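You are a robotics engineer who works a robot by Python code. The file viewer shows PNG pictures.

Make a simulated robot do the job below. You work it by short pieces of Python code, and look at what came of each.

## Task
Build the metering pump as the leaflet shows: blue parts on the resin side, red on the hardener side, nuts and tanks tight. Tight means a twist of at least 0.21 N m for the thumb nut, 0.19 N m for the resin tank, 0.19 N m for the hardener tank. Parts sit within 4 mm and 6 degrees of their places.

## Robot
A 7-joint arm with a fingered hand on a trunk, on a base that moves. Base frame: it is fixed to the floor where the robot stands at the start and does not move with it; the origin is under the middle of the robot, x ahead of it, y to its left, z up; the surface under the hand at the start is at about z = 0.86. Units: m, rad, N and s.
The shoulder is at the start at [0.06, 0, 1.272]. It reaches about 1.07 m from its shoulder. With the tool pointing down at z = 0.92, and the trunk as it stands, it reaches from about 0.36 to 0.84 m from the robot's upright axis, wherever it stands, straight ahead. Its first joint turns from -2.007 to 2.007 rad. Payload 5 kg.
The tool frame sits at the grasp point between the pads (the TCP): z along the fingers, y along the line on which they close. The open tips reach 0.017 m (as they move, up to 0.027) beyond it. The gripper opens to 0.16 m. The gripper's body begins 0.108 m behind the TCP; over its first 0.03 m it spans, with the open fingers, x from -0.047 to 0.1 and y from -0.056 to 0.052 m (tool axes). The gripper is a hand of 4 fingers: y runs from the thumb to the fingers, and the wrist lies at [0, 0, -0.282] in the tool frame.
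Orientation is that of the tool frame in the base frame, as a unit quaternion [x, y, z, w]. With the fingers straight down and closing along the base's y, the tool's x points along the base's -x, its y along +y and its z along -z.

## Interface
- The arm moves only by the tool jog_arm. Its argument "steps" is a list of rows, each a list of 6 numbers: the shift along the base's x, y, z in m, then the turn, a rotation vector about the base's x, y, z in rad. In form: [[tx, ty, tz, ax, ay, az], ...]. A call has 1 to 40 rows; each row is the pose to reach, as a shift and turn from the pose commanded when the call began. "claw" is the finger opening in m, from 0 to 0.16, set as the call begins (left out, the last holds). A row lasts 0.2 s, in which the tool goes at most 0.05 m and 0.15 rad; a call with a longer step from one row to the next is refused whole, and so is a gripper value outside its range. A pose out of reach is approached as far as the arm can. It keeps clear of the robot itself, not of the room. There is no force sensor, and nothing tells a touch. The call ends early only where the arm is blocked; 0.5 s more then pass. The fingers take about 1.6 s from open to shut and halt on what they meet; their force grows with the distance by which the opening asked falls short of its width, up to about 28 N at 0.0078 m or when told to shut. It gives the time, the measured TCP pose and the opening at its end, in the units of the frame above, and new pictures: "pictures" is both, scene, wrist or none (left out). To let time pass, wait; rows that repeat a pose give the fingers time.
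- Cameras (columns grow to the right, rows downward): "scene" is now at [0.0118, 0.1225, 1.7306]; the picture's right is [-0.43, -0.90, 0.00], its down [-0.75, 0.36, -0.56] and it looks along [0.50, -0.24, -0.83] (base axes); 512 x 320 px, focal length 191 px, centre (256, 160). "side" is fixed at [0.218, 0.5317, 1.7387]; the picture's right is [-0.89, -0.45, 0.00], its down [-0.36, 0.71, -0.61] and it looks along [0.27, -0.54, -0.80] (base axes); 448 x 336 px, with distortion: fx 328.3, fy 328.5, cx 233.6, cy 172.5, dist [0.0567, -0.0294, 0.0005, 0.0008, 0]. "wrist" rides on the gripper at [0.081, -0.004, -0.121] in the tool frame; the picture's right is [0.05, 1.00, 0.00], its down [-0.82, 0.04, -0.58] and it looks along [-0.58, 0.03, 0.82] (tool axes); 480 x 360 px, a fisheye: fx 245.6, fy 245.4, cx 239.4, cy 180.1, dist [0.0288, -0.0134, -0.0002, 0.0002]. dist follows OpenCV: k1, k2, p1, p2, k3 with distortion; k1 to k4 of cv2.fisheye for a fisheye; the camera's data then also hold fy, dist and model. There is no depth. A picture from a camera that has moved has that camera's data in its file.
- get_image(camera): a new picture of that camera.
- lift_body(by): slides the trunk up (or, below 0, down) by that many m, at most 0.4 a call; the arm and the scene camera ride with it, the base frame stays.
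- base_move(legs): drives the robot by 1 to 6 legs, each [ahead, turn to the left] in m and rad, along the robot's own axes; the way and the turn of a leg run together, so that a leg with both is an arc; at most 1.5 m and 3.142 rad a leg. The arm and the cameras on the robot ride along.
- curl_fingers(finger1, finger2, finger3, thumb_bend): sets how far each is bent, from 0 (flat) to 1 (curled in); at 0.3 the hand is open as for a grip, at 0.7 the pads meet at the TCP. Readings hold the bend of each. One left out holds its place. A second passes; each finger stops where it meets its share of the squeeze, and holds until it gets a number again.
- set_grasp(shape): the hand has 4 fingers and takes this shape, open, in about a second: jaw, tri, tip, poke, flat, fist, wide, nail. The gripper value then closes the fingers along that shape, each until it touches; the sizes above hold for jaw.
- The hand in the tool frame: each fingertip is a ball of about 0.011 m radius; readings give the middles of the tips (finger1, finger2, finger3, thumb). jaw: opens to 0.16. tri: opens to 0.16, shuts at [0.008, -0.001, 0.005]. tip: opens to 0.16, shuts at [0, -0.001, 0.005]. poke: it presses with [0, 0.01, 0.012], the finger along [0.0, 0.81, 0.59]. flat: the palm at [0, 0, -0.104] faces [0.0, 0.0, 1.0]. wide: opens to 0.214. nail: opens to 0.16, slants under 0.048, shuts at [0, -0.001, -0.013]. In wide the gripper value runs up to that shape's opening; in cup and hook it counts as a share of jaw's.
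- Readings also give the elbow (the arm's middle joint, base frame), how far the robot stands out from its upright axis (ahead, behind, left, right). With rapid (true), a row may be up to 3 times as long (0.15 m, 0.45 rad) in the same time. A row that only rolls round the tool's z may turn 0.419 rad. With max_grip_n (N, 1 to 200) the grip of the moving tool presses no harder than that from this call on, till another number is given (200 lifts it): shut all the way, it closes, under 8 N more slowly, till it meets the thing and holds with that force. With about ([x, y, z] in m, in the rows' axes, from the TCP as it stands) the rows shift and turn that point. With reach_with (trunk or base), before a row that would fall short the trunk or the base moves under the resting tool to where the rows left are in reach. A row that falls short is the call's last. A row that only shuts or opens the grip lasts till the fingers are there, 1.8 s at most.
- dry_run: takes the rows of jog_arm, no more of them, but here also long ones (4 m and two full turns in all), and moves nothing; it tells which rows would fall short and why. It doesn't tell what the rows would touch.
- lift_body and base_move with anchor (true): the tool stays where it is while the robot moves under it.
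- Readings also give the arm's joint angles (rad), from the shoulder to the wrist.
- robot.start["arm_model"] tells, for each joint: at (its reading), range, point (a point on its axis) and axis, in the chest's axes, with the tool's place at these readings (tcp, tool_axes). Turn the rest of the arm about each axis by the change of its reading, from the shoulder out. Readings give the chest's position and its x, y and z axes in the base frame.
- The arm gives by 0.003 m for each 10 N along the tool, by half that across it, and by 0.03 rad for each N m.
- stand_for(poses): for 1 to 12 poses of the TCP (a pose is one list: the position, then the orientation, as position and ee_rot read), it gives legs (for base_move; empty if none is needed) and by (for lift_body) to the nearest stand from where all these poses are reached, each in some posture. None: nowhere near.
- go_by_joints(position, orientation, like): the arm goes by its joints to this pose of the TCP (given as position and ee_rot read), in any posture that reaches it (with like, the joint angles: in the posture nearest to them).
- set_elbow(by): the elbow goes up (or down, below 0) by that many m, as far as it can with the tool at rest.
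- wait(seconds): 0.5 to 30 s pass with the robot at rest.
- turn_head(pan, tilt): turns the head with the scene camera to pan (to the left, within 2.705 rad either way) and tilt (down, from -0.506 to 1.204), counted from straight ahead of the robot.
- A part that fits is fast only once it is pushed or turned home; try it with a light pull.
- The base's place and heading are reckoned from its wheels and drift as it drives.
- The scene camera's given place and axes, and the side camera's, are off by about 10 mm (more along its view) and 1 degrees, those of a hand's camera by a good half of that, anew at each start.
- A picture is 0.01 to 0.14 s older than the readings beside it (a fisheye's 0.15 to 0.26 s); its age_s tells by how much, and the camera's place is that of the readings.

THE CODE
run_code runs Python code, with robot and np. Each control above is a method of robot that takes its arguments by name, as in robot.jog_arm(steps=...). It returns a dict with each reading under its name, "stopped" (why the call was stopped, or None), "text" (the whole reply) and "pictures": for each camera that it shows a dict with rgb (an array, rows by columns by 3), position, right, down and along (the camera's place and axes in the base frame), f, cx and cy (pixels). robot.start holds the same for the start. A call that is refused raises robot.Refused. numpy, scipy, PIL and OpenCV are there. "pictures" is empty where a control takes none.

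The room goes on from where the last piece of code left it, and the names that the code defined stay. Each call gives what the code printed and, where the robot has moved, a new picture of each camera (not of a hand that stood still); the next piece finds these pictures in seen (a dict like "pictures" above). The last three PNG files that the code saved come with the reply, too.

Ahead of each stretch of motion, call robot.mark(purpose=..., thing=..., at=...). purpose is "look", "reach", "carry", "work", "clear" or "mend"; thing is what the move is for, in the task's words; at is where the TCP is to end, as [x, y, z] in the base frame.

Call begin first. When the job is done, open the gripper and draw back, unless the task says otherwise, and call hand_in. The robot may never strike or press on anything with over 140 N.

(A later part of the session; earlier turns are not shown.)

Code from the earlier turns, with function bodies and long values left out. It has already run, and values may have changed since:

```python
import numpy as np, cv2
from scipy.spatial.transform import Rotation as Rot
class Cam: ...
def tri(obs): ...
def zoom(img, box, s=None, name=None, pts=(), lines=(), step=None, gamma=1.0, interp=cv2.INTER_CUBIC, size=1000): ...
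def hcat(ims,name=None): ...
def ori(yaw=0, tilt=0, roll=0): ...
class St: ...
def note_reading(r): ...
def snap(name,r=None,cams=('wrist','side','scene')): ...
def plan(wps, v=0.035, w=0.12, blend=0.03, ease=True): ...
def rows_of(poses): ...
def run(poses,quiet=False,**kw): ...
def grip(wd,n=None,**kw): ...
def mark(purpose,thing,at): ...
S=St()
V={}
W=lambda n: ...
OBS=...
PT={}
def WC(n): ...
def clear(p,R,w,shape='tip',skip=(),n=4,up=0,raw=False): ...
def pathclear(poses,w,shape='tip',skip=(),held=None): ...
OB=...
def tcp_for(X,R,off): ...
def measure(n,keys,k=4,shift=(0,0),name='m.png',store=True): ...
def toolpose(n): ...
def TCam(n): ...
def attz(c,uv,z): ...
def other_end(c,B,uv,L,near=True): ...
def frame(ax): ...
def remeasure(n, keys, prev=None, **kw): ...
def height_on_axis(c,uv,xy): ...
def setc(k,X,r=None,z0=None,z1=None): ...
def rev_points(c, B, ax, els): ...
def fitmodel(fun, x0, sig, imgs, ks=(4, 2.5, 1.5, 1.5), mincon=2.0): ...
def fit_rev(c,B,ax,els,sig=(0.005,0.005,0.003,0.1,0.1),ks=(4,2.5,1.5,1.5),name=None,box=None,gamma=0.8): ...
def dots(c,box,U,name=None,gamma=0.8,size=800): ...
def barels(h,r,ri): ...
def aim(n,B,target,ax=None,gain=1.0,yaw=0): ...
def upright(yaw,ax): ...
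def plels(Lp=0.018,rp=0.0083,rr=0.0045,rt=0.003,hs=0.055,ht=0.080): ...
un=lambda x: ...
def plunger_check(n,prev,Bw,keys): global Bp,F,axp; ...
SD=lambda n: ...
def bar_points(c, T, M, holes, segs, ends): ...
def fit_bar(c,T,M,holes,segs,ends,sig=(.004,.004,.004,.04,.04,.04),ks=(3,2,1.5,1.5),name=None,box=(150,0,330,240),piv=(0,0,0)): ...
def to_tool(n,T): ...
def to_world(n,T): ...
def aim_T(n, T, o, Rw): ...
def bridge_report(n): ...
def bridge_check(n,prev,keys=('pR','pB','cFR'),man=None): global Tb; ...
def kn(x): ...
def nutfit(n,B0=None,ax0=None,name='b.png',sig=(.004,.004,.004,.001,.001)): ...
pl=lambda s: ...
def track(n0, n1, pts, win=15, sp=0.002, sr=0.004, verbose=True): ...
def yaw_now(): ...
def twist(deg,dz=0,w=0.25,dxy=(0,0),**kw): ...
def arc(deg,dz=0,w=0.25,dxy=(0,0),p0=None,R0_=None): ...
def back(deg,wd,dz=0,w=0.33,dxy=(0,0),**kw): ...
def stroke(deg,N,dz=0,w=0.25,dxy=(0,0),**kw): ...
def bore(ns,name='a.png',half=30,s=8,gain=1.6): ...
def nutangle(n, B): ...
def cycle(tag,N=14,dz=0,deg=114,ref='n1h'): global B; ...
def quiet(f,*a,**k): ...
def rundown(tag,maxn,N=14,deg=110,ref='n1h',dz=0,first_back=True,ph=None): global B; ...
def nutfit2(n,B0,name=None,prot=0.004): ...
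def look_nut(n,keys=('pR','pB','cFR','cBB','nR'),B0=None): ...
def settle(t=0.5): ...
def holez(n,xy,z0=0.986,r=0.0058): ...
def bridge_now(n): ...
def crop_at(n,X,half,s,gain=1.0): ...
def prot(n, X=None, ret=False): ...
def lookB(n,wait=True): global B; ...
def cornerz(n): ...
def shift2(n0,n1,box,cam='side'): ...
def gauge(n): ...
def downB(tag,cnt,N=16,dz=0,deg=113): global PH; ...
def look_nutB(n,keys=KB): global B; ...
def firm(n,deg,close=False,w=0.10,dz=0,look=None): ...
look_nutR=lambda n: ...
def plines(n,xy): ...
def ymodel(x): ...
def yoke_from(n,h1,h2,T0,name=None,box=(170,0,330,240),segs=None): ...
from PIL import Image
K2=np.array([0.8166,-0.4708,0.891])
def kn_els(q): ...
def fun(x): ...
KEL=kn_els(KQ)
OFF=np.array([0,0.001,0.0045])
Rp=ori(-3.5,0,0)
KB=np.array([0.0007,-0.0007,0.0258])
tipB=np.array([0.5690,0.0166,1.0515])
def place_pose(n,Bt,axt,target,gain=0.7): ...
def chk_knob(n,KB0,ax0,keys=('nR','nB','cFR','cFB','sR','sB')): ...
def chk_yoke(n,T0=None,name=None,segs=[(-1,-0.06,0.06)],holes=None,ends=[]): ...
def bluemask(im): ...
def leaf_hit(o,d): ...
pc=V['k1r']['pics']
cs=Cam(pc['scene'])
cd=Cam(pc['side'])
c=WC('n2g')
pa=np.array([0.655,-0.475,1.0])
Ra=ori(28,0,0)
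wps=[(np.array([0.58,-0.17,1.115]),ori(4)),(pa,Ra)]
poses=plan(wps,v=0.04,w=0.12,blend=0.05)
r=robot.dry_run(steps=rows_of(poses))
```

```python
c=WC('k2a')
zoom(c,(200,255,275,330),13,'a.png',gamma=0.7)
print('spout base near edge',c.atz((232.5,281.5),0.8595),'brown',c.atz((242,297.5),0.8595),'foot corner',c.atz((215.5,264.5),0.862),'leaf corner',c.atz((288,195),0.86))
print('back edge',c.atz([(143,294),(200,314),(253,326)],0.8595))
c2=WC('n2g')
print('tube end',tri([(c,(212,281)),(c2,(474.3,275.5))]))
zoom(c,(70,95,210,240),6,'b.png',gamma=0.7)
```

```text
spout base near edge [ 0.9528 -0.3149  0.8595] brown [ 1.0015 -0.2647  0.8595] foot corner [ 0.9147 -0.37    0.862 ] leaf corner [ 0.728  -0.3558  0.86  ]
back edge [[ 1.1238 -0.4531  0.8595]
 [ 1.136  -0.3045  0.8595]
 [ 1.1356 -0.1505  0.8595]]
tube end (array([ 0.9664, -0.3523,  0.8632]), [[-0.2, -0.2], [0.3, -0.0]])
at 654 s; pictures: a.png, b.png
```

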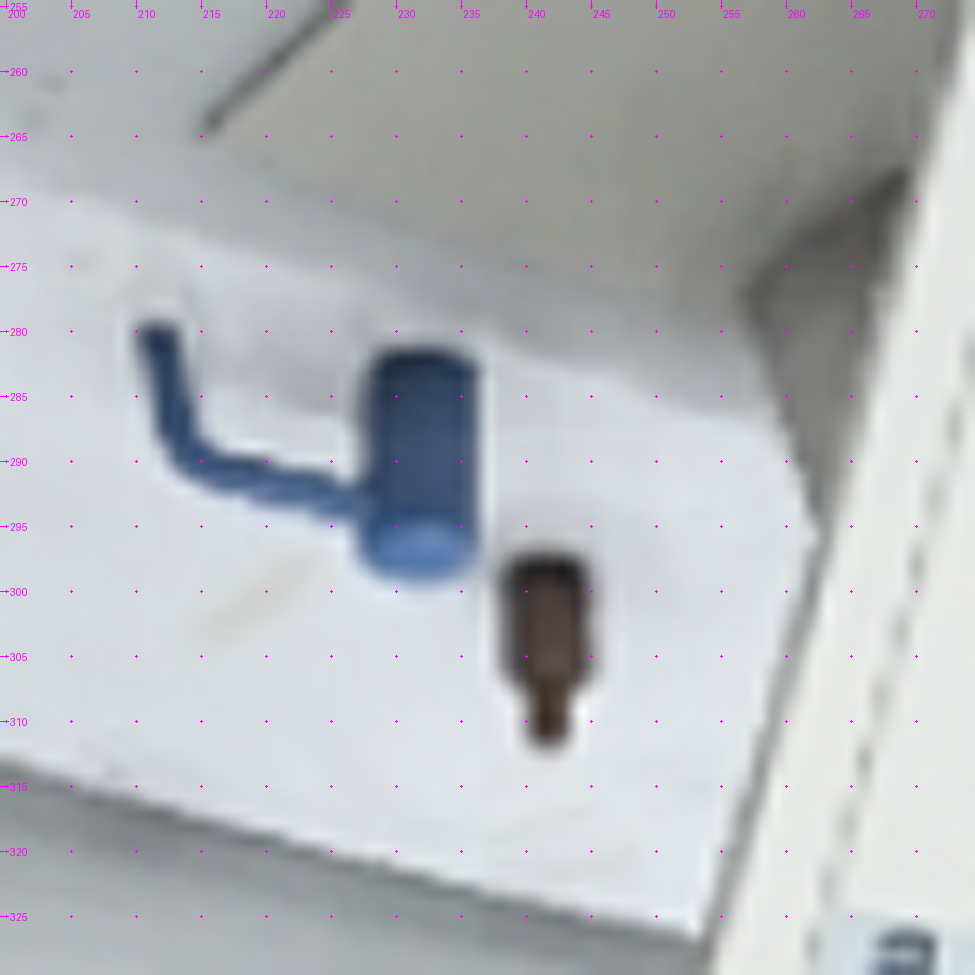

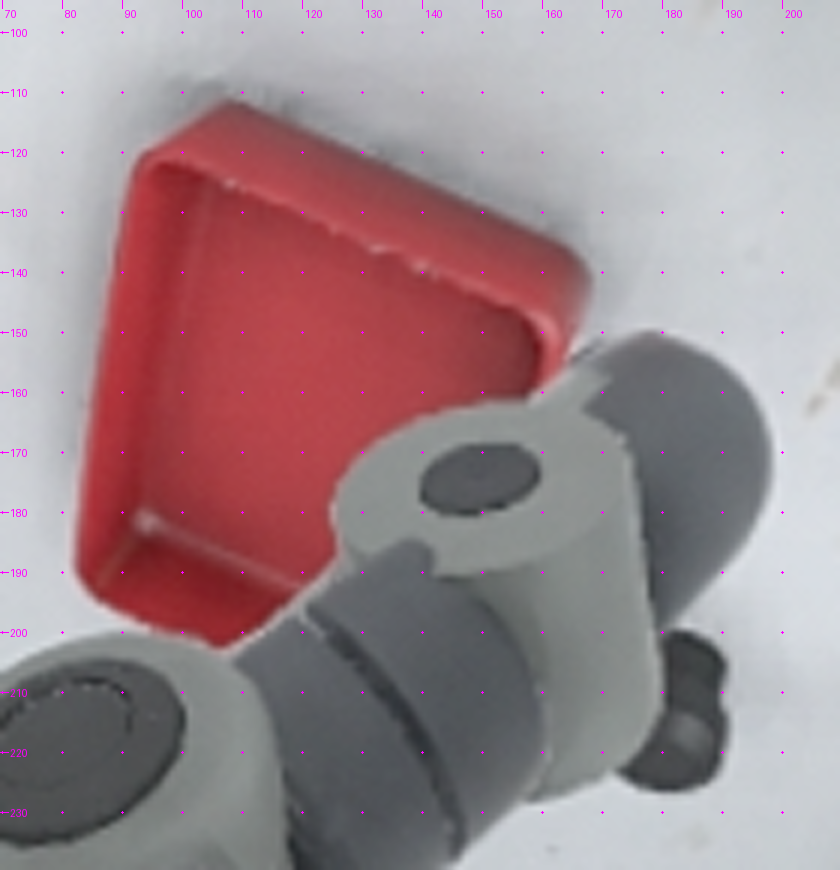

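```python
c=WC('k2a')
print('tray rim',c.atz([(92,120),(166,150),(82,192)],0.886).round(3).tolist(),'tray base',c.atz([(107,111),(168,137)],0.8595).round(3).tolist())
K2n=c.atz((181.5,219.5),0.892); print('knob2',K2n)
# leaflet right edge
edge_px=[(288,195),(277,245),(265,291),(254,330),(247,358)]
for u in edge_px:
    d=c.ray(u); n=np.array([0.0627,0.998,0]); tt=((np.array([0.728,-0.3558,0])-c.pos)@n)/(d@n); print((c.pos+d*tt).round(3))
sd_=Cam(V['start']['pics']['side']); sc_=Cam(V['start']['pics']['scene'])
print('top right corner',tri([(sd_,(178,28)),(sc_,(270,78))]),'top left',tri([(sd_,(90.5,95.5)),(sc_,(195.5,93.5))]))
print(OB['leaflet'][1]+OB['leaflet'][2]@[0,-0.215,0.155],OB['leaflet'][1]+OB['leaflet'][2]@[0,0.215,0.155])
for n in('n2h','n3h','k1r'):
    cc_=WC(n); print(n,cc_.proj([0.755,0.32,0.895]))
hcat([crop_at(n,[0.76,0.31,0.88],30,6) for n in('n2h','n3h','n3l')],'a.png')
```

```text
tray rim [[0.736, -0.612, 0.886], [0.73, -0.521, 0.886], [0.849, -0.607, 0.886]] tray base [[0.733, -0.607, 0.86], [0.729, -0.526, 0.86]]
knob2 [ 0.8109 -0.468   0.892 ]
[ 0.728 -0.356  0.86 ]
[ 0.762 -0.358  0.922]
[ 0.791 -0.36   0.972]
[ 0.814 -0.361  1.012]
[ 0.829 -0.362  1.043]
top right corner (array([ 0.9078, -0.3931,  1.0944]), [[1.0, 2.8], [0.1, -4.8]]) top left (array([0.9359, 0.0376, 1.0985]), [[0.7, 1.9], [0.1, -3.6]])
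[ 0.8948 -0.3729  1.12  ] [0.9218 0.0563 1.12  ]
n2h [464.113  123.9731]
n3h [465.7082 123.2991]
k1r [423.2873 187.9572]
at 654 s; pictures: a.png
```

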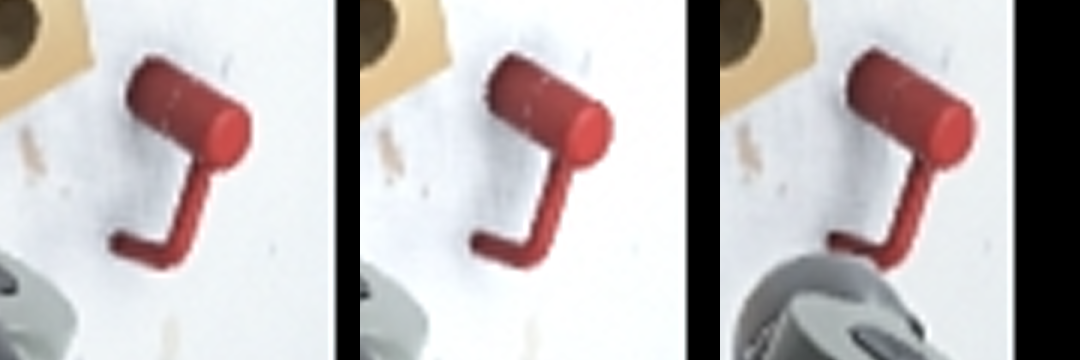

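```python
def cylsil(c,A,B_,r,n=8,f0=0.1,f1=0.9):
    ax=(B_-A)/np.linalg.norm(B_-A); v=c.pos-A; v=v-ax*(v@ax); D=np.linalg.norm(v); e1=v/D; e2=np.cross(ax,e1); lim=np.arccos(min(r/D,1)); Ps=[];Ts=[]
    for sg in(-1,1):
        u=np.cos(lim)*e1+sg*np.sin(lim)*e2; Ps.append(A+(B_-A)*np.linspace(f0,f1,n)[:,None]+r*u); Ts.append(np.tile(ax,(n,1)))
    Ps=np.vstack(Ps); Ts=np.vstack(Ts); U=c.proj(Ps); T=c.proj(Ps+Ts*1e-4)-U; T/=np.linalg.norm(T,axis=1)[:,None]
    return U,np.stack([T[:,1],-T[:,0]],1)
def spout_pts(c,T,q,parts=('body','t1','t2')):
    # T=(bottom centre, axes: x along the tube, z up); q: r,h, tube z at the body, bend x, bend z, end x, end z, tube r
    o,R=T; w=lambda x,z:o+R@np.array([x,0,z]); out=[]
    if 'body' in parts: out.append(rev_points(c,o,R[:,2],[('top',q[1],q[0]),('near',0,q[0]),('side',0.002,q[1]*0.7,q[0])]))
    if 'top' in parts: out.append(rev_points(c,o,R[:,2],[('top',q[1],q[0])]))
    if 'bot' in parts: out.append(rev_points(c,o,R[:,2],[('near',0,q[0])]))
    if 't1' in parts: out.append(cylsil(c,w(q[0],q[2]),w(q[3],q[4]),q[7],10,0.15,0.85))
    if 't2' in parts: out.append(cylsil(c,w(q[3],q[4]),w(q[5],q[6]),q[7],6,0.3,0.9))
    return np.vstack([a for a,b in out]),np.vstack([b for a,b in out])
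Rz=lambda a:Rot.from_euler('z',a).as_matrix()
cr=WC('n3h'); cb=WC('k2a'); cr2=WC('k1r')
u0=cr.proj([0.76,0.31,0.88]); print(u0)
pxl=lambda x,y:(round(u0[0]-30)+(x-360+.5)/6-.5,round(u0[1]-30)+(y+.5)/6-.5)
top=cr.atz(pxl(589,134),0.893); bend=cr.atz(pxl(535,260),0.885); end=cr.atz(pxl(478,243),0.862); print(top,bend,end,cr.atz(pxl(495,72),0.8595))
print(cb.atz((231.8,296.7),0.893),cb.atz((213.5,290),0.885),cb.atz((211.5,280),0.862))
```

```text
[455.167  124.7662]
[0.7433 0.3173 0.893 ] [0.7759 0.2997 0.885 ] [0.7826 0.2975 0.862 ] [0.7399 0.3154 0.8595]
[ 0.9535 -0.3153  0.893 ] [ 0.9615 -0.3494  0.885 ] [ 0.9658 -0.3534  0.862 ]
at 654 s; pictures: none, as the robot has not moved
```

```python
def fun(x):
    q=x[6:]
    return [spout_pts(cr,(np.r_[x[0:2],0.8595],Rz(x[2])),q),spout_pts(cb,(np.r_[x[3:5],0.8595],Rz(x[5])),q)]
x0=np.array([0.746,0.319,np.radians(-28),0.9605,-0.3115,np.radians(-80), 0.009,0.031,0.027,0.036,0.022,0.042,0.002,0.0025])
x,sdv,tg,res=fitmodel(fun,x0,[.005,.005,.2,.005,.005,.2]+[.002,.004,.004,.004,.004,.004,.001,.001],[cr.rgb,cb.rgb],ks=(3,2,1.5,1.2,1.2),mincon=1.0)
print(x,np.degrees(x[[2,5]]),np.round(sdv*1000,2),res)
(U1,_),(U2,_)=fun(x)
hcat([dots(cr,bx_,U1,gamma=0.7,size=600) for bx_ in[(U1[:,0].min()-8,U1[:,1].min()-8,U1[:,0].max()+8,U1[:,1].max()+8)]]+[dots(cb,(U2[:,0].min()-8,U2[:,1].min()-8,U2[:,0].max()+8,U2[:,1].max()+8),U2,gamma=0.7,size=600)],'a.png')
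SQ=x[6:].copy(); SPR=(np.r_[x[0:2],0.8595],x[2]); SPB=(np.r_[x[3:5],0.8595],x[5])
```

```text
[ 0.7473  0.3205 -0.5596  0.9597 -0.3123 -1.47    0.0087  0.031   0.0247  0.0361  0.0242  0.0424  0.002   0.0032] [-32.0603 -84.2254] [ 0.23  0.21 18.53  0.39  0.25 17.53  0.1   0.27  0.41  0.53  0.55  0.48  1.    0.09] 0.08812686029425298
at 654 s; pictures: a.png
```

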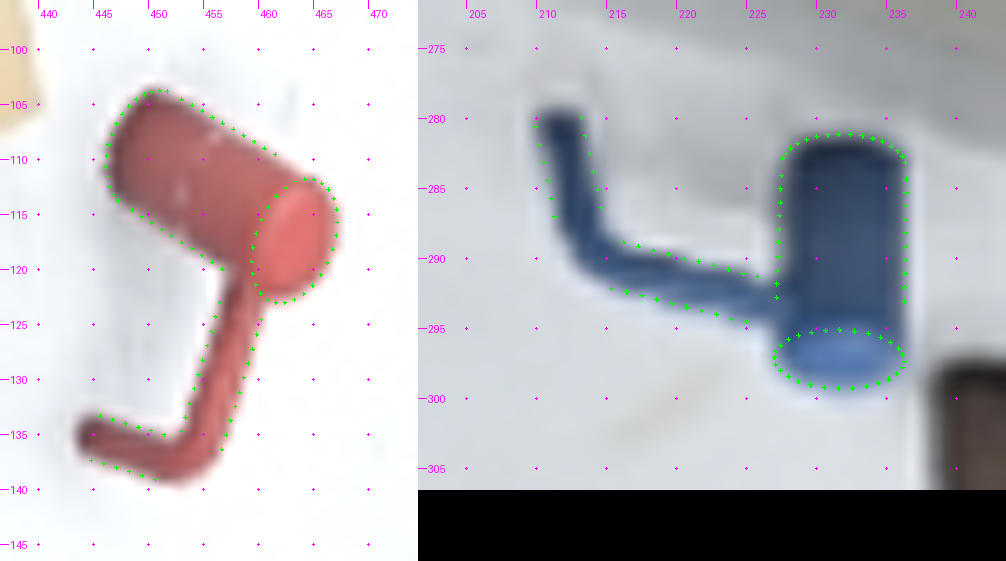

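```python
K2=np.array([0.8112,-0.4685,0.892])
OB['knob2']=('c',K2[0],K2[1],0.0144,0.86,0.892)
OB['tray']=('b',0.79,-0.566,0.062,0.047,2.0,0.86,0.888)
OB['foot']=('b',0.835,-0.155,0.095,0.212,-3.6,0.86,0.864)
OB['spoutR']=('c',0.7473,0.3205,0.009,0.86,0.891); OB['spoutB']=('c',0.9597,-0.3123,0.009,0.86,0.891)
OB['brown']=('c',1.007,-0.26,0.008,0.86,0.897)
OB['goggles']=('b',1.03,-0.58,0.07,0.10,-3.6,0.86,0.92)
OB['gloves']=('b',1.02,0.19,0.125,0.07,-3.6,0.86,0.94)
for yaw in(10,20,28):
    R=ori(yaw); p=tcp_for(K2+[0,0,-0.010],R,OFF)
    print('knob2',yaw,clear(p,R,0.046,'tip',skip=('knob2','table'),up=0.03),'|',clear(p,R,0.046,'jaw',skip=('knob2','table'),up=0.03))
for tilt in(-20,-25,-30,-35,-40):
    R=ori(-84.2,tilt); p=tcp_for([0.9597,-0.3123,0.882],R,OFF); wr=p+R.apply([0,0,-0.282])
    print('blue',tilt,clear(p,R,0.036,'tip',skip=('spoutB',),up=0.02),wr.round(3))
    for nm,X in(('nB',PT['nB']),('nR',PT['nR'])):
        R=ori(-183.55,tilt); p=tcp_for([X[0],X[1],0.899+0.0225],R,OFF)
        print('    ',nm,clear(p,R,0.03,'tip',skip=('nip',),up=0.025))
def dry_at(stand,p,R):
    r=robot.dry_run(steps=rows_of([(np.array(p)-[stand[0],stand[1],0],R)])); return r['text'].split('\n')[0][:260]
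A_=(0.16,0.0)
print('knob2',dry_at(A_,tcp_for(K2+[0,0,-0.010],ori(22),OFF),ori(22)))
print('knobB',dry_at(A_,np.r_[tipB[:2],1.06],ori(-3.5)))
print('tankB',dry_at(A_,[0.4555,-0.34,0.97],ori(-30)))
print('spoutR',dry_at(A_,[0.7473,0.3205,0.886],ori(-32,-25)))
B_=(0.16,-0.33)
R=ori(-84.2,-30); print('spoutB',dry_at(B_,[0.9597,-0.3123,0.886],R))
```

```text
knob2 10 leaflet/f1_tip -14 tray/th_tip -4 foot/f1_tip 22 spoutB/f3_tip 124 | tray/th_tip -4 leaflet/f2 30 foot/f3 49 goggles/th 125
knob2 20 leaflet/f1_tip -6 tray/th_tip -3 foot/f3_tip 22 goggles/th 114 | tray/th_tip -3 leaflet/f3 25 foot/f3 47 goggles/th 114
knob2 28 leaflet/f3 -10 tray/th_tip -1 foot/f3_tip 22 goggles/th 106 | tray/th_tip -1 leaflet/f3 23 foot/f3 47 goggles/th 106
blue -20 foot/th_tip 6 table/th_tip 9 leaflet/palm 32 brown/f2_tip 34 [ 0.969 -0.41   1.151]
     nB bridge/f1_tip 0 plBt/cam 7 plate/th_tip 10 nutR/f1_tip 11
     nR knobR/cam -14 plRt/cam 7 plate/th_tip 10 yoke/cam 18
blue -25 foot/th_tip 6 table/th_tip 9 brown/f2_tip 35 leaflet/palm 36 [ 0.971 -0.433  1.142]
     nB bridge/f1_tip 2 plate/th_tip 10 nutR/f1_tip 12 barR/f1 16
     nR knobR/cam -2 plate/th_tip 10 plRt/cam 18 bridge/f1 23
blue -30 foot/th_tip 6 table/f3_tip 9 brown/f2_tip 35 leaflet/palm 39 [ 0.973 -0.455  1.13 ]
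     nB bridge/f1_tip 4 plate/th_tip 10 nutR/f1_tip 13 barR/f1 20
     nR plate/th_tip 10 knobR/cam 11 bridge/f1 28 plRt/cam 30
blue -35 table/f3_tip 6 foot/th_tip 6 brown/f2_tip 36 leaflet/palm 44 [ 0.975 -0.476  1.117]
     nB bridge/f1_tip 7 plate/th_tip 10 nutR/f1_tip 15 barR/f1_tip 23
     nR plate/th_tip 10 knobR/cam 25 barR/f2_tip 31 bridge/th_tip 31
blue -40 table/f3_tip 3 foot/th_tip 6 brown/f2_tip 36 leaflet/palm 50 [ 0.977 -0.496  1.101]
     nB bridge/f1_tip 9 plate/th_tip 10 nutR/f1_tip 17 barR/f1_tip 26
     nR plate/th_tip 10 barR/f2_tip 30 bridge/th_tip 31 knobR/cam 38
knob2 every row is in reach
knobB every row is in reach
tankB every row is in reach
spoutR every row is in reach
spoutB every row is in reach
at 654 s; pictures: scene, wrist, side
```

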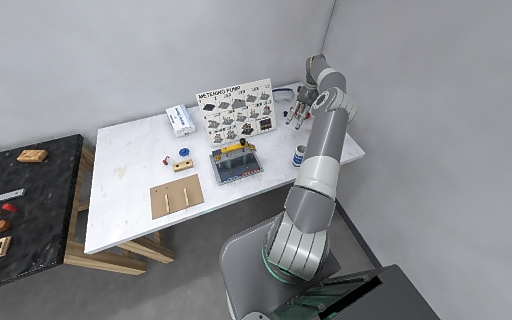

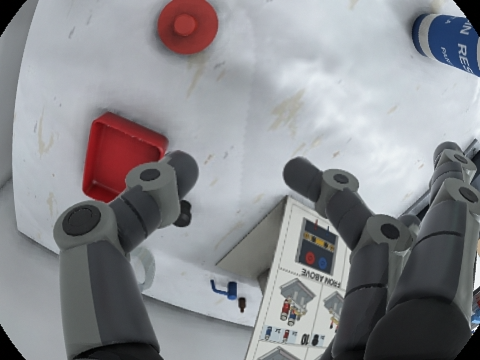

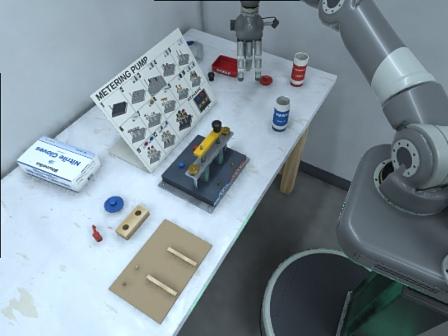

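```python
for yaw in list(range(-180,181,15)):
    R=ori(yaw); p=tcp_for(K2+[0,0,-0.010],R,OFF)
    print(yaw,clear(p,R,0.046,'tip',skip=('knob2','table'),up=0.05,n=3))
for stand in[(0.16,0),(0.13,-0.2),(0.13,-0.3),(0.16,-0.33)]:
    print(stand)
    for yaw in(45,55,65,-55):
        R=ori(yaw); print('   knob2',yaw,dry_at(stand,tcp_for(K2+[0,0,-0.010],R,OFF),R))
    print('   tankB',dry_at(stand,[0.4555,-0.34,0.97],ori(0)))
    print('   lidB',dry_at(stand,[0.7808,0.2125,0.886],ori(0)))
    print('   spoutB',dry_at(stand,[0.9597,-0.3123,0.886],ori(-84.2,-32)))
    print('   spoutR',dry_at(stand,[0.7473,0.3205,0.886],ori(-32,-30)))
```

```text
-180 tray/f1_tip -2 leaflet/th 19 foot/th_tip 53
-165 tray/f3_tip -2 leaflet/th 22 foot/th_tip 55
-150 tray/f3_tip -2 leaflet/th 30 goggles/f1_tip 54
-135 tray/f2 8 leaflet/cam 14 goggles/f1_tip 36
-120 leaflet/cam 2 tray/f2 16 goggles/f1_tip 25
-105 leaflet/cam -4 goggles/f1_tip 22 tray/f2_tip 27
-90 leaflet/cam -1 goggles/f3_tip 24 tray/f2_tip 37
-75 leaflet/cam 15 goggles/f3_tip 23 tray/th_tip 27
-60 tray/th_tip 17 foot/f1_tip 24 leaflet/f1 32
-45 tray/th_tip 8 leaflet/f1 18 foot/f1_tip 22
-30 tray/th_tip 1 leaflet/f1 5 foot/f1_tip 22
-15 leaflet/f1 -9 tray/th_tip -3 foot/f1_tip 22
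0 leaflet/f1_tip -14 tray/th_tip -5 foot/f1_tip 22
15 leaflet/f1_tip -13 tray/th_tip -4 foot/f1_tip 22
30 leaflet/f3_tip -15 tray/th_tip 0 foot/f3_tip 22
45 leaflet/f3_tip -11 tray/th_tip 6 foot/f3_tip 22
60 tray/th_tip 15 leaflet/f3_tip 17 foot/f3_tip 29
75 tray/th_tip 25 leaflet/f3 47 foot/f3_tip 52
90 tray/f1_tip 27 leaflet/palm 48 lidR/f1_tip 70
105 tray/f1_tip 12 leaflet/palm 39 lidR/f1_tip 68
120 tray/f1_tip -1 leaflet/palm 33 lidR/f3_tip 69
135 tray/f1_tip -2 leaflet/palm 30 foot/th_tip 63
150 tray/f1_tip -2 leaflet/palm 32 foot/th_tip 57
165 tray/f1_tip -2 leaflet/th 22 foot/th_tip 54
180 tray/f1_tip -2 leaflet/th 19 foot/th_tip 53
(0.16, 0)
   knob2 45 would fall short: row 1 (row 1: joint 7 at its end (1 is at the shoulder); short by 0.066 m and 0.175 rad; another posture of the arm reaches the last pose; with reach_with the robot looks for a place from which the rows are in reach)
   knob2 55 would fall short: row 1 (row 1: joint 7 at its end (1 is at the shoulder); short by 0.089 m and 0.367 rad; another posture of the arm reaches the last pose; with reach_with the robot looks for a place from which the rows are in reach)
   knob2 65 would fall short: row 1 (row 1: joint 7 at its end (1 is at the shoulder); short by 0.099 m and 0.576 rad; another posture of the arm reaches the last pose; with reach_with the robot looks for a place from which the rows are in reach)
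   knob2 -55 every row is in reach
   tankB every row is in reach
   lidB every row is in reach
   spoutB would fall short: row 1 (row 1: joint 7 at its end (1 is at the shoulder); short by 0.215 m and 1.763 rad; no clear posture reaches the last pose from here; it does with the base 0.2 m ahead and 0.0 to the left and the trunk moved by -0.15; with reach_with the
   spoutR every row is in reach
(0.13, -0.2)
   knob2 45 every row is in reach
   knob2 55 every row is in reach
   knob2 65 every row is in reach
   knob2 -55 every row is in reach
   tankB every row is in reach
   lidB every row is in reach
   spoutB would fall short: row 1 (row 1: the arm is stretched; short by 0.323 m and 1.553 rad; no clear posture reaches the last pose from here; it does with the base 0.2 m ahead and 0.0 to the left; it does with the tool turned by [0.052, -0.436, -0.279] rad about the
   spoutR would fall short: row 1 (row 1: the arm is stretched; short by 0.072 m and 0.087 rad; no clear posture reaches the last pose from here; it does with the base 0.1 m ahead and 0.0 to the left and the trunk moved by -0.15; it does with the tool turned by [0.384, 
(0.13, -0.3)
   knob2 45 every row is in reach
   knob2 55 every row is in reach
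   knob2 65 every row is in reach
   knob2 -55 every row is in reach
   tankB would fall short: row 1 (row 1: joint 4 at its end (1 is at the shoulder); short by 0.038 m and 0.035 rad; the last pose is in reach with the trunk moved by -0.15 m; with reach_with the robot looks for a place from which the rows are in reach)
   lidB would fall short: row 1 (row 1: the arm is stretched; short by 0.007 m and 0.0 rad; the last pose is in reach with the trunk moved by -0.05 m; with reach_with the robot looks for a place from which the rows are in reach)
   spoutB would fall short: row 1 (row 1: the arm is stretched; short by 0.337 m and 1.344 rad; no clear posture reaches the last pose from here; it does with the base 0.1 m ahead and 0.0 to the left; it does with the tool turned by [0.052, -0.436, -0.279] rad about the
   spoutR would fall short: row 1 (row 1: the arm is stretched; short by 0.174 m and 0.192 rad; no clear posture reaches the last pose from here; it does with the base 0.2 m ahead and 0.0 to the left and the trunk moved by -0.15; with reach_with the robot looks for a pl
(0.16, -0.33)
   knob2 45 every row is in reach
   knob2 55 every row is in reach
   knob2 65 every row is in reach
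   knob2 -55 every row is in reach
   tankB would fall short: row 1 (row 1: joint 4 at its end (1 is at the shoulder); short by 0.085 m and 0.07 rad; the last pose is in reach with the trunk moved by -0.25 m; with reach_with the robot looks for a place from which the rows are in reach)
   lidB would fall short: row 1 (row 1: the arm is stretched; short by 0.004 m and 0.0 rad; the last pose is in reach with the trunk moved by -0.05 m; with reach_with the robot looks for a place from which the rows are in reach)
   spoutB every row is in reach
   spoutR would fall short: row 1 (row 1: the arm is stretched; short by 0.161 m and 0.175 rad; no clear posture reaches the last pose from here; it does with the base 0.2 m ahead and 0.0 to the left and the trunk moved by -0.15; with reach_with the robot looks for a pl
at 654 s; pictures: scene, wrist, side
```

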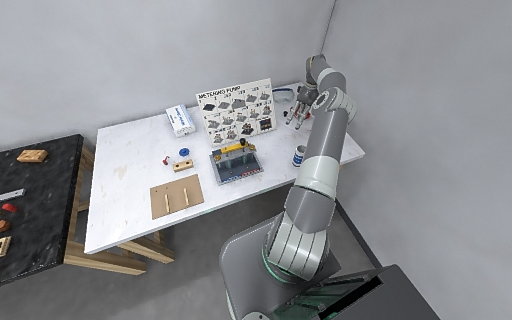

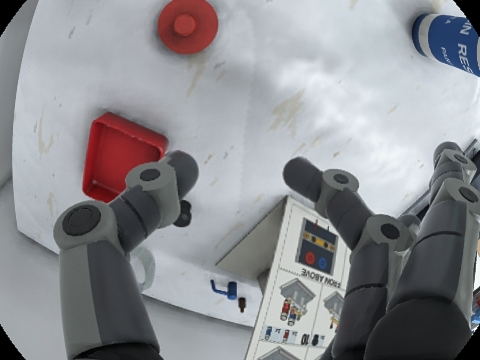

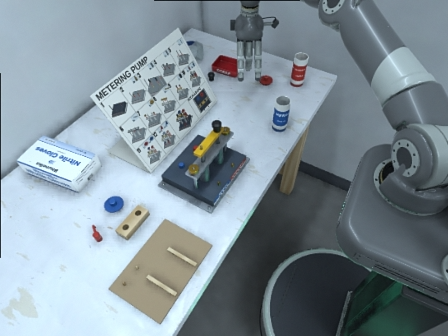

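```python
Rk2=ori(-60)
poses=plan([(np.array([0.648,-0.492,0.985]),Rk2)],w=0.145)
print(pathclear(poses,0.05,'tip'))
ride=[(np.array([0.648+d,-0.492,0.985]),Rk2) for d in np.linspace(0,0.17,18)]
print(pathclear(ride,0.05,'tip'))
run(poses,claw=0.048)
snap('k2b')
r=robot.base_move(legs=[[0.16,0.0]]); print(r['text'][:1500]); note_reading(r)
```

```text
leaflet/f3_tip@8 59 lidRk/th_tip@12 90 tankB/f1_tip@0 92 knob2/f3_tip@12 97 lidR/th_tip@12 99 of 13 rows
leaflet/f1_tip@8 27 goggles/f3_tip@17 72 knob2/f2_tip@13 77 tray/th_tip@17 80 lidRk/th_tip@0 90 of 18 rows
t=657.0 stop None p [ 0.6469 -0.4918  0.9856] err mm [-1.1  0.2  0.6] rot err mrad [ 1.7 -1.  -4.5] w 0.0467 bend [0.05, 0.58, 0.03, 0.58]
   tips [[0.0304, 0.1195, -0.0101], [-0.0003, 0.0343, 0.0068], [-0.0302, 0.1219, -0.0119], [-0.0004, -0.037, 0.0052]] J [0.831, 1.293, 0.443, 0.628, -0.887, 1.518, -1.527] chest [-0.0005, 0.0005, 1.275]
clock: 658.6
position: [0.8056, -0.4913, 0.9835]
ee_rot: [0.502, 0.865, 0.0, -0.001]
width: 0.0467
shape: tip
bend: [0.05, 0.58, 0.03, 0.58]
fingertips: [[0.0304, 0.1195, -0.0101], [-0.0003, 0.0343, 0.0068], [-0.0302, 0.1219, -0.0119], [-0.0004, -0.037, 0.0052]]
joint angles: [0.831, 1.293, 0.443, 0.628, -0.887, 1.518, -1.527]
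elbow: [0.4843, -0.2712, 1.346]
trunk travel left (down, up): [-0.884, 0.106]
robot x, y, heading: [0.1579, 0.0012, 0.001]
stands out: [0.787, 0.302, 0.345, 0.556]
chest position: [0.159, -0.0001, 1.2751]
chest axes: [[1.0, -0.0009, -0.0008], [0.0009, 1.0, 0.0002], [0.0008, -0.0002, 1.0]]
head pan, tilt: [-0.443, 0.979]
at 659 s; pictures: scene, wrist, side
```

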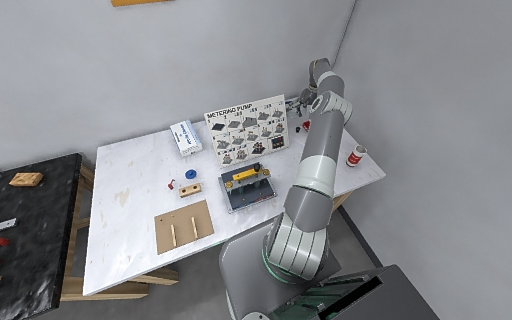

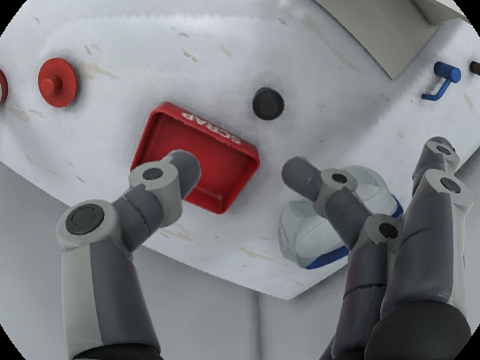

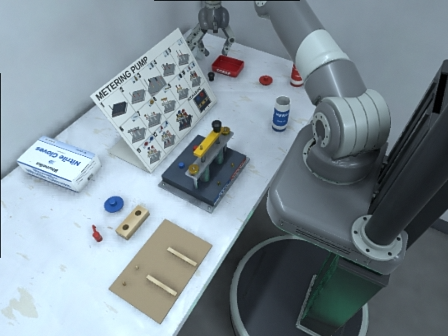

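```python
S.cp=S.cp+np.array([0.1590,0.0010,0]); S.cR=Rot.from_euler('z',0.001)*S.cR
snap('k2g'); c=WC('k2g')
X0=c.atz((267.5,104.5),0.892); print(X0)
B,ax,im=fit_rev(c,np.r_[X0[:2],0.8595],[0,0,1],KEL[:2],sig=(0.004,0.004,0.0007,0.002,0.002),name='',gamma=0.5)
print('red lid knob',c.atz((48,85),0.8855),'was',(0.6044,-0.5589),'foot corner',c.atz((392.5,80),0.862))
def fun(x): return [spout_pts(c,(np.r_[x[0:2],0.8595],Rz(x[2])),SQ)]
Xs=c.atz((456,74.5),0.8905); print(Xs)
x,sdv,tg,res=fitmodel(fun,np.r_[Xs[:2],SPB[1]],[.005,.005,.2],[c.rgb],ks=(3,2,1.5,1.2))
print(x,np.degrees(x[2]),res,SPB)
U=fun(x)[0][0]
hcat([im,dots(c,(U[:,0].min()-8,U[:,1].min()-8,480,U[:,1].max()+8),U,gamma=0.7,size=700)],'a.png')
Image.fromarray(c.rgb).resize((960,720),Image.LANCZOS).save('b.png')
```

```text
[ 0.8168 -0.4659  0.892 ]
fit B [ 0.8191 -0.4674  0.8591] ax [-0. -0.  1.] sd [0.3 0.2 0.8 2.  2. ] res 0.44
red lid knob [ 0.6094 -0.5545  0.8855] was (0.6044, -0.5589) foot corner [ 0.9184 -0.3681  0.862 ]
[ 0.9604 -0.3104  0.8905]
[ 0.9607 -0.3109 -1.4749] -84.50545741542246 0.15030617554133172 (array([ 0.9597, -0.3123,  0.8595]), np.float64(-1.4700111569982672))
at 659 s; pictures: a.png, b.png
```

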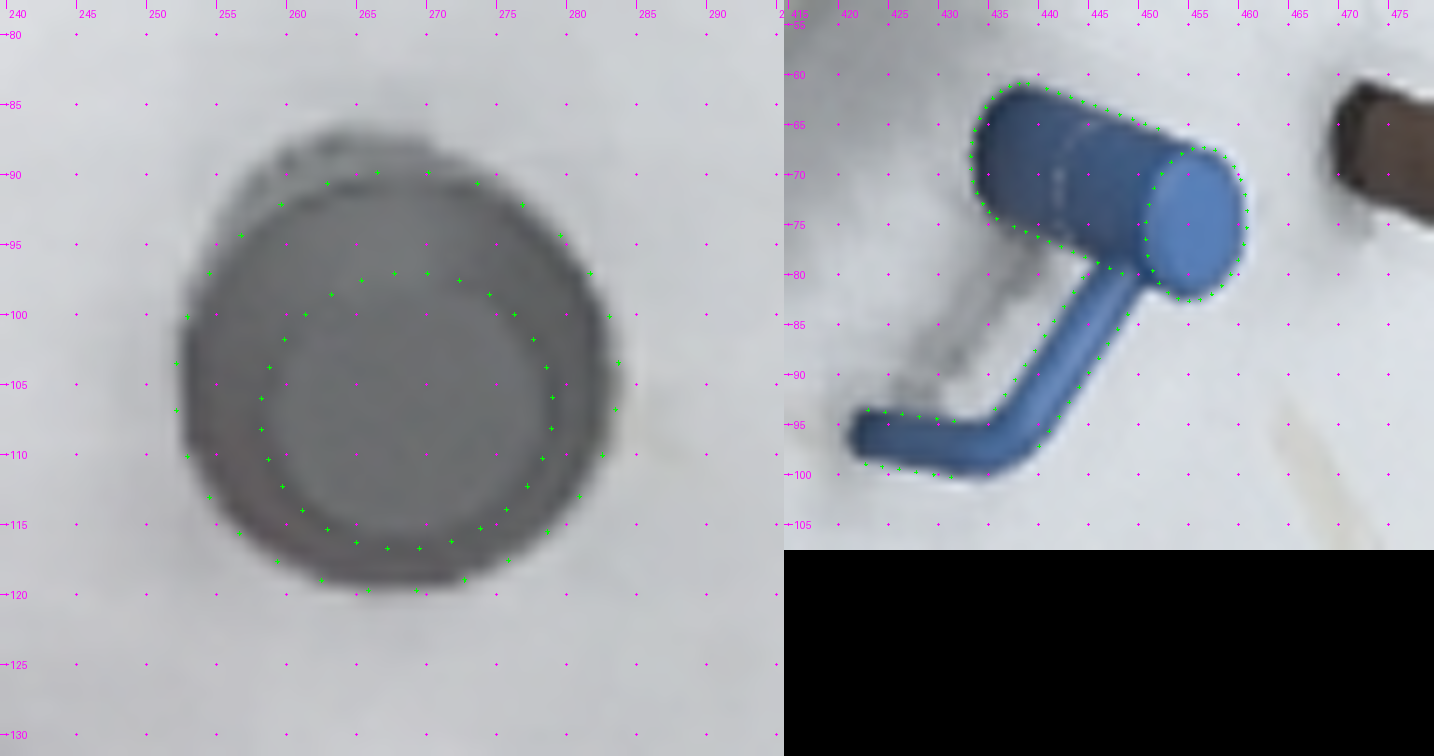

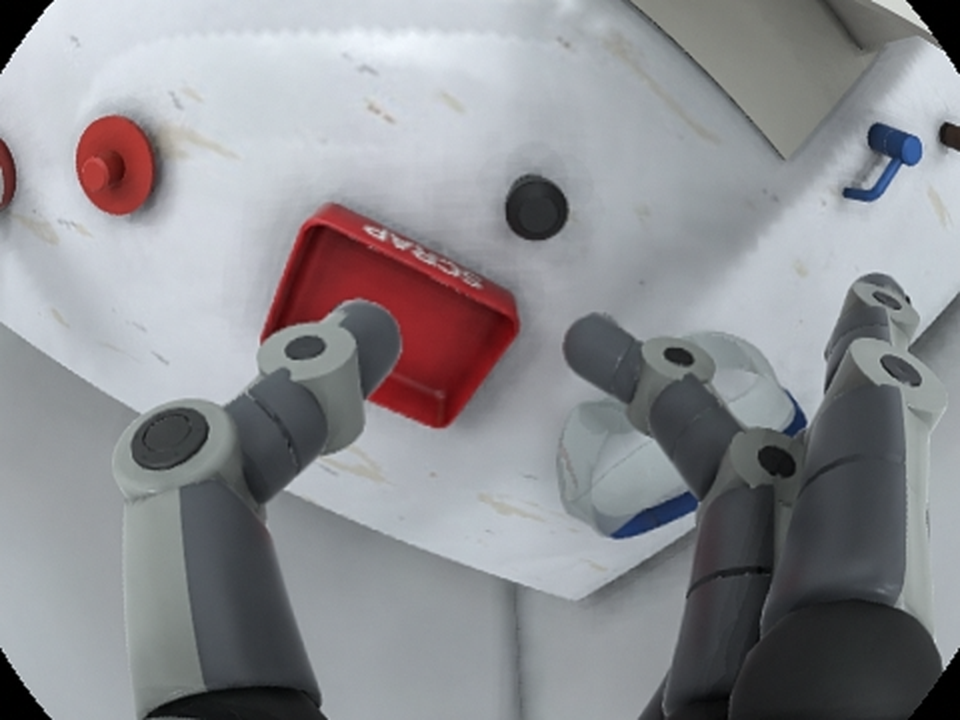

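```python
rim=c.atz([(152,110),(259,160),(222,212)],0.885); print(rim.round(3))
print('goggles',c.atz([(279,228),(293,202),(345,168),(375,172)],0.88).round(3))
OB['knob2']=('c',0.8191,-0.4674,0.0144,0.86,0.892)
OB['tray']=('b',0.795,-0.563,0.064,0.047,0.0,0.86,0.888)
p_,R_=toolpose('k2g'); tgt=tcp_for(np.array([0.8191,-0.4674,0.8595+0.0225]),Rk2,OFF)
pg=V['k2g']['cp']+(tgt-p_); print(p_,tgt,pg)
poses=plan([(pg+[0,0,0.04],Rk2),(pg,Rk2)],v=0.025,blend=0.02)
print(pathclear(poses,0.047,'tip',skip=('table',)))
r=robot.dry_run(steps=rows_of(poses)); print(r['text'])
if 'every row' in r['text']:
    mark('reach','knob',tgt)
    run(poses); settle(); snap('k2c')
    B,ax,im=fit_rev(WC('k2c'),np.array([0.8191,-0.4674,0.8595]),[0,0,1],KEL,sig=(0.003,0.003,0.0007,0.002,0.002),name='a.png',gamma=0.5)
    p_,R_=toolpose('k2c'); print('head centre in tool',R_.inv().apply(B+[0,0,0.022]-p_))
```

```text
[[ 0.73  -0.527  0.885]
 [ 0.845 -0.52   0.885]
 [ 0.849 -0.601  0.885]]
goggles [[ 0.927 -0.591  0.88 ]
 [ 0.914 -0.547  0.88 ]
 [ 0.934 -0.477  0.88 ]
 [ 0.972 -0.46   0.88 ]]
[ 0.8046 -0.4923  0.9832] [ 0.8182 -0.4679  0.8865] [ 0.8206 -0.4666  0.8883]
knob2/f2_tip@6 8 tray/th_tip@6 16 foot/f1_tip@6 25 leaflet/cam@6 27 goggles/f3_tip@6 40 of 7 rows
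every row is in reach
fingertips at the last pose, as now bent (base frame): [[0.907, -0.382, 0.898], [0.848, -0.451, 0.881], [0.939, -0.433, 0.9], [0.786, -0.486, 0.883]]
t=660.4 stop None p [ 0.8175 -0.4674  0.8881] err mm [-3.1 -0.8 -0.2] rot err mrad [ 1.7 -1.  -4.5] w 0.0467 bend [0.05, 0.58, 0.03, 0.58]
   tips [[0.0304, 0.1195, -0.0101], [-0.0003, 0.0343, 0.0068], [-0.0302, 0.1219, -0.0119], [-0.0004, -0.037, 0.0052]] J [0.787, 1.433, 0.431, 0.6, -0.857, 1.377, -1.438] chest [0.1575, -0.0005, 1.2744]
fit B [ 0.818  -0.4685  0.8621] ax [ 0.0011 -0.0029  1.    ] sd [0.1 0.2 0.4 2.5 5.3] res 0.25
head centre in tool [-0.0001  0.0003  0.0049]
at 661 s; pictures: scene, wrist, side, a.png
```

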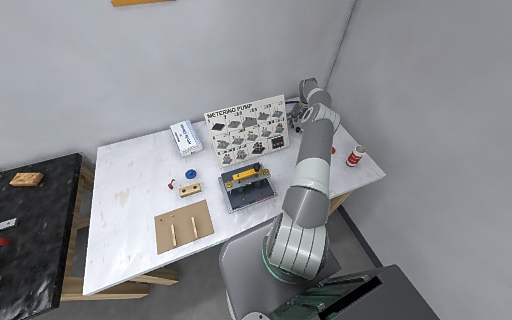

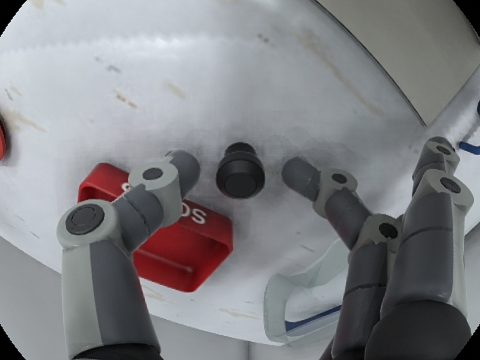

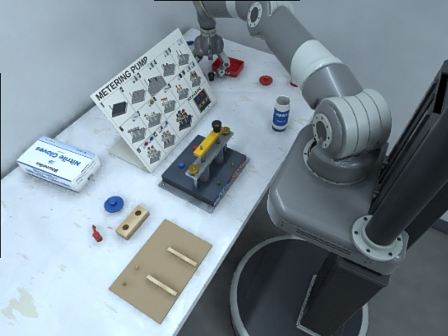

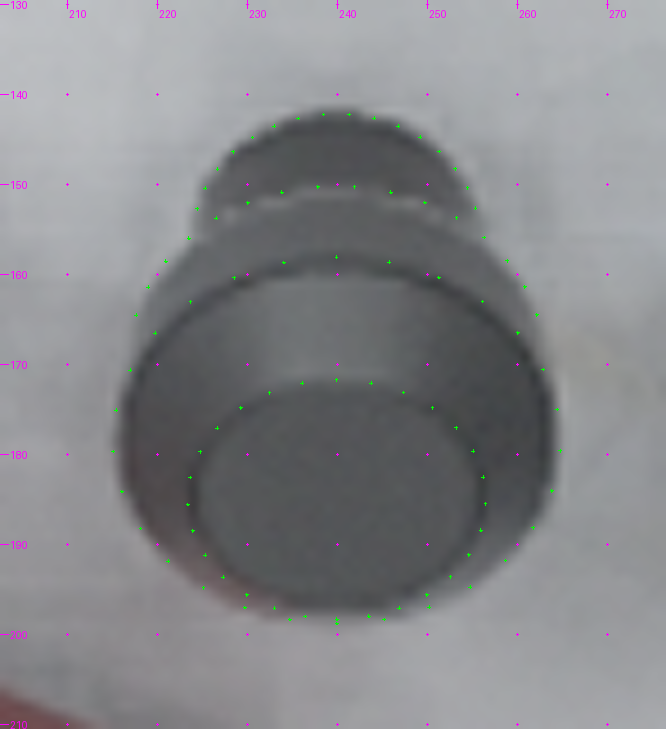

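```python
grip(0.0,15)
OB.pop('knob2',None)
DR=np.array([0.003,0.003,0])
ph=tipB+[0,0,0.009]-Rp.apply(KB)+[0.0,0.0,0.001]+DR
mark('carry','knob',ph+[0,0,-0.023])
held=np.array([[0,0,0.015,0.011],[0,0,0.002,0.014]])
wps=[(S.cp+[-0.005,-0.012,0.055],Rk2),(np.array([0.68,-0.48,1.01]),ori(-50)),(np.array([0.585,-0.30,1.11]),ori(-25)),(ph+[0,-0.05,0.03],Rp),(ph+[0,-0.004,0.02],Rp),(ph,Rp)]
poses=plan(wps,v=0.04,w=0.12,blend=0.03); print(pathclear(poses,0.025,'tip',held=held,skip=('table',)))
r=robot.dry_run(steps=rows_of(poses)); print(r['text'])
snap('k2d')
KBb,Kaxb,im=fit_rev(TCam('k2d'),np.array([0.0005,0.0,0.0262]),[0,0,-1],KEL,sig=(0.003,0.003,0.0007,0.1,0.1),name='a.png',gamma=0.5)
```

```text
t=662.6 stop None p [ 0.8176 -0.4672  0.888 ] err mm [-3.  -0.6 -0.3] rot err mrad [ 1.7 -1.  -4.5] w 0.0235 bend [0.14, 0.64, 0.13, 0.64]
   tips [[0.0298, 0.1096, -0.0035], [0.0, 0.0227, 0.0064], [-0.0304, 0.1111, -0.0038], [0.0003, -0.0227, 0.0036]] J [0.787, 1.431, 0.433, 0.602, -0.857, 1.377, -1.436] chest [0.1576, -0.0006, 1.2744]
leaflet/f1_tip@4 6 plBt/held@21 9 knobR/held@17 20 tray/th_tip@0 22 yoke/held@21 24 of 22 rows
every row is in reach
fingertips at the last pose, as now bent (base frame): [[0.548, 0.131, 1.09], [0.572, 0.042, 1.081], [0.608, 0.128, 1.091], [0.569, -0.003, 1.083]]
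fit B [-0.0002  0.0015  0.0261] ax [-0.0164  0.0257 -0.9995] sd [0.2 0.1 0.3 6.  6. ] res 0.28
at 663 s; pictures: scene, wrist, side, a.png
```

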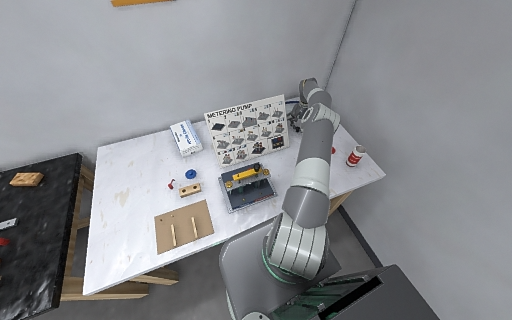

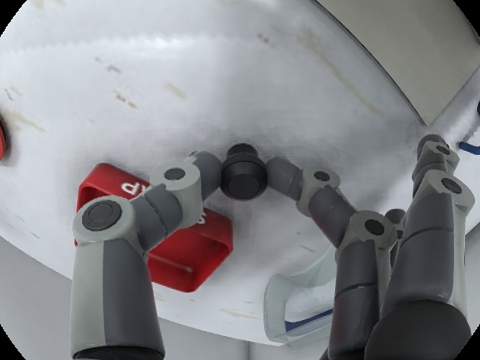

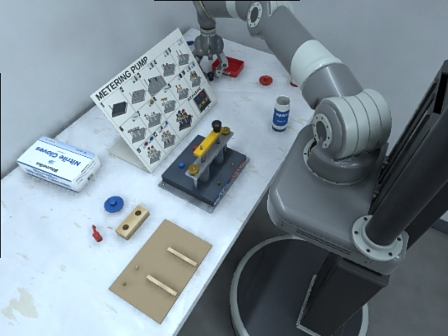

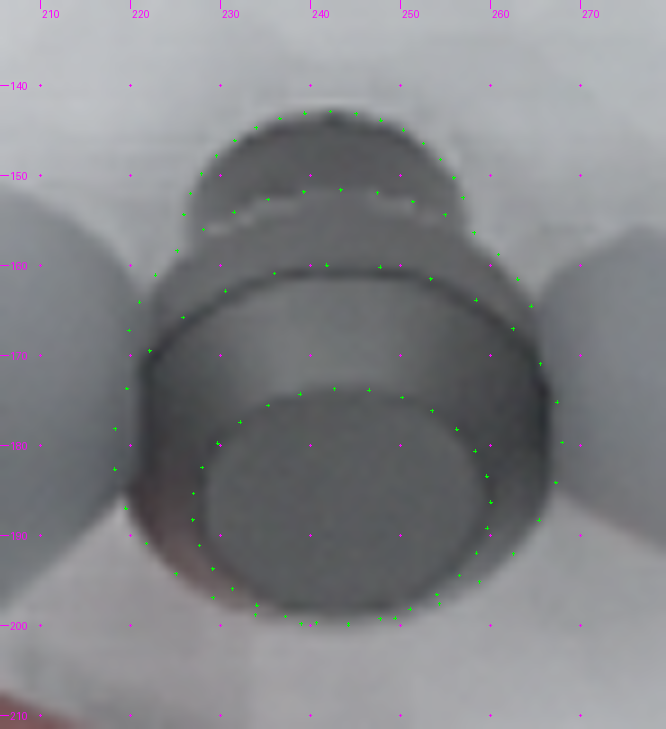

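```python
a=Rp.apply(Kaxb); Rp2=Rot.from_rotvec(np.cross(a,[0,0,1.])*0.7)*Rp
ph=tipB+[0,0,0.010]-Rp2.apply(KBb)+DR
wps=[(S.cp+[-0.008,-0.018,0.055],Rk2),(np.array([0.67,-0.495,1.01]),Rk2),(np.array([0.58,-0.30,1.115]),ori(-25)),(ph+[0,-0.05,0.035],Rp2),(ph+[0,-0.004,0.022],Rp2),(ph,Rp2)]
poses=plan(wps,v=0.04,w=0.12,blend=0.03); print(pathclear(poses,0.025,'tip',held=held,skip=('table',)))
r=robot.dry_run(steps=rows_of(poses)); print(r['text'][:200])
if 'every row' in r['text']:
    run(poses); settle(); snap('k2h')
    Image.fromarray(W('k2h').rgb).resize((960,720),Image.LANCZOS).save('a.png')
    OBS['k2h']={}; o=measure('k2h',['nR','nB','cFR','cFB','sR','sB','pR'],k=6,name='m.png')
```

```text
plBt/held@21 10 tray/th_tip@0 21 yoke/held@21 25 knobR/held@17 25 leaflet/f1_tip@4 27 of 22 rows
every row is in reach
fingertips at the last pose, as now bent (base frame): [[0.546, 0.129, 1.092], [0.571, 0.04, 1.081], [0.606, 0.126, 1.093], [0.568, -0.006, 1.082]]
t=667.5 stop None p [0.5695 0.0171 1.088 ] err mm [-1.9 -0.6  0.5] rot err mrad [ 0.4  0.1 -7. ] w 0.0234 bend [0.24, 0.64, 0.27, 0.64]
   tips [[0.0295, 0.098, 0.0037], [0.0, 0.0219, 0.0062], [-0.0304, 0.0931, 0.0044], [0.0003, -0.0227, 0.0036]] J [1.037, 0.213, 1.138, 2.386, -0.49, 0.782, -1.391] chest [0.1574, -0.0005, 1.2743]
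nR [164.8  51. ] d [ 0.6 -0.6] r 0.0016 res 0.07 con 77
nB [237.7  49.8] d [ 0.6 -0.6] r 0.0014 res 0.04 con 76
cFR [118.9  40.9] d [ 0.7 -0.9] r 0.0000 res 0.11 con 63
cFB [291.2  37.8] d [ 0.7 -1.3] r 0.0000 res 0.07 con 67
sR [102.2 120.5] d [ 1.2 -3.3] r -0.0002 res 0.19 con 27
sB [285.1 121.8] d [-2.3 -1.8] r 0.0001 res 0.34 con 39
pR [174.6 156.6] d [0.9 0.2] r 0.0076 res 0.54 con 19
at 668 s; pictures: scene, wrist, side, a.png, m.png
```

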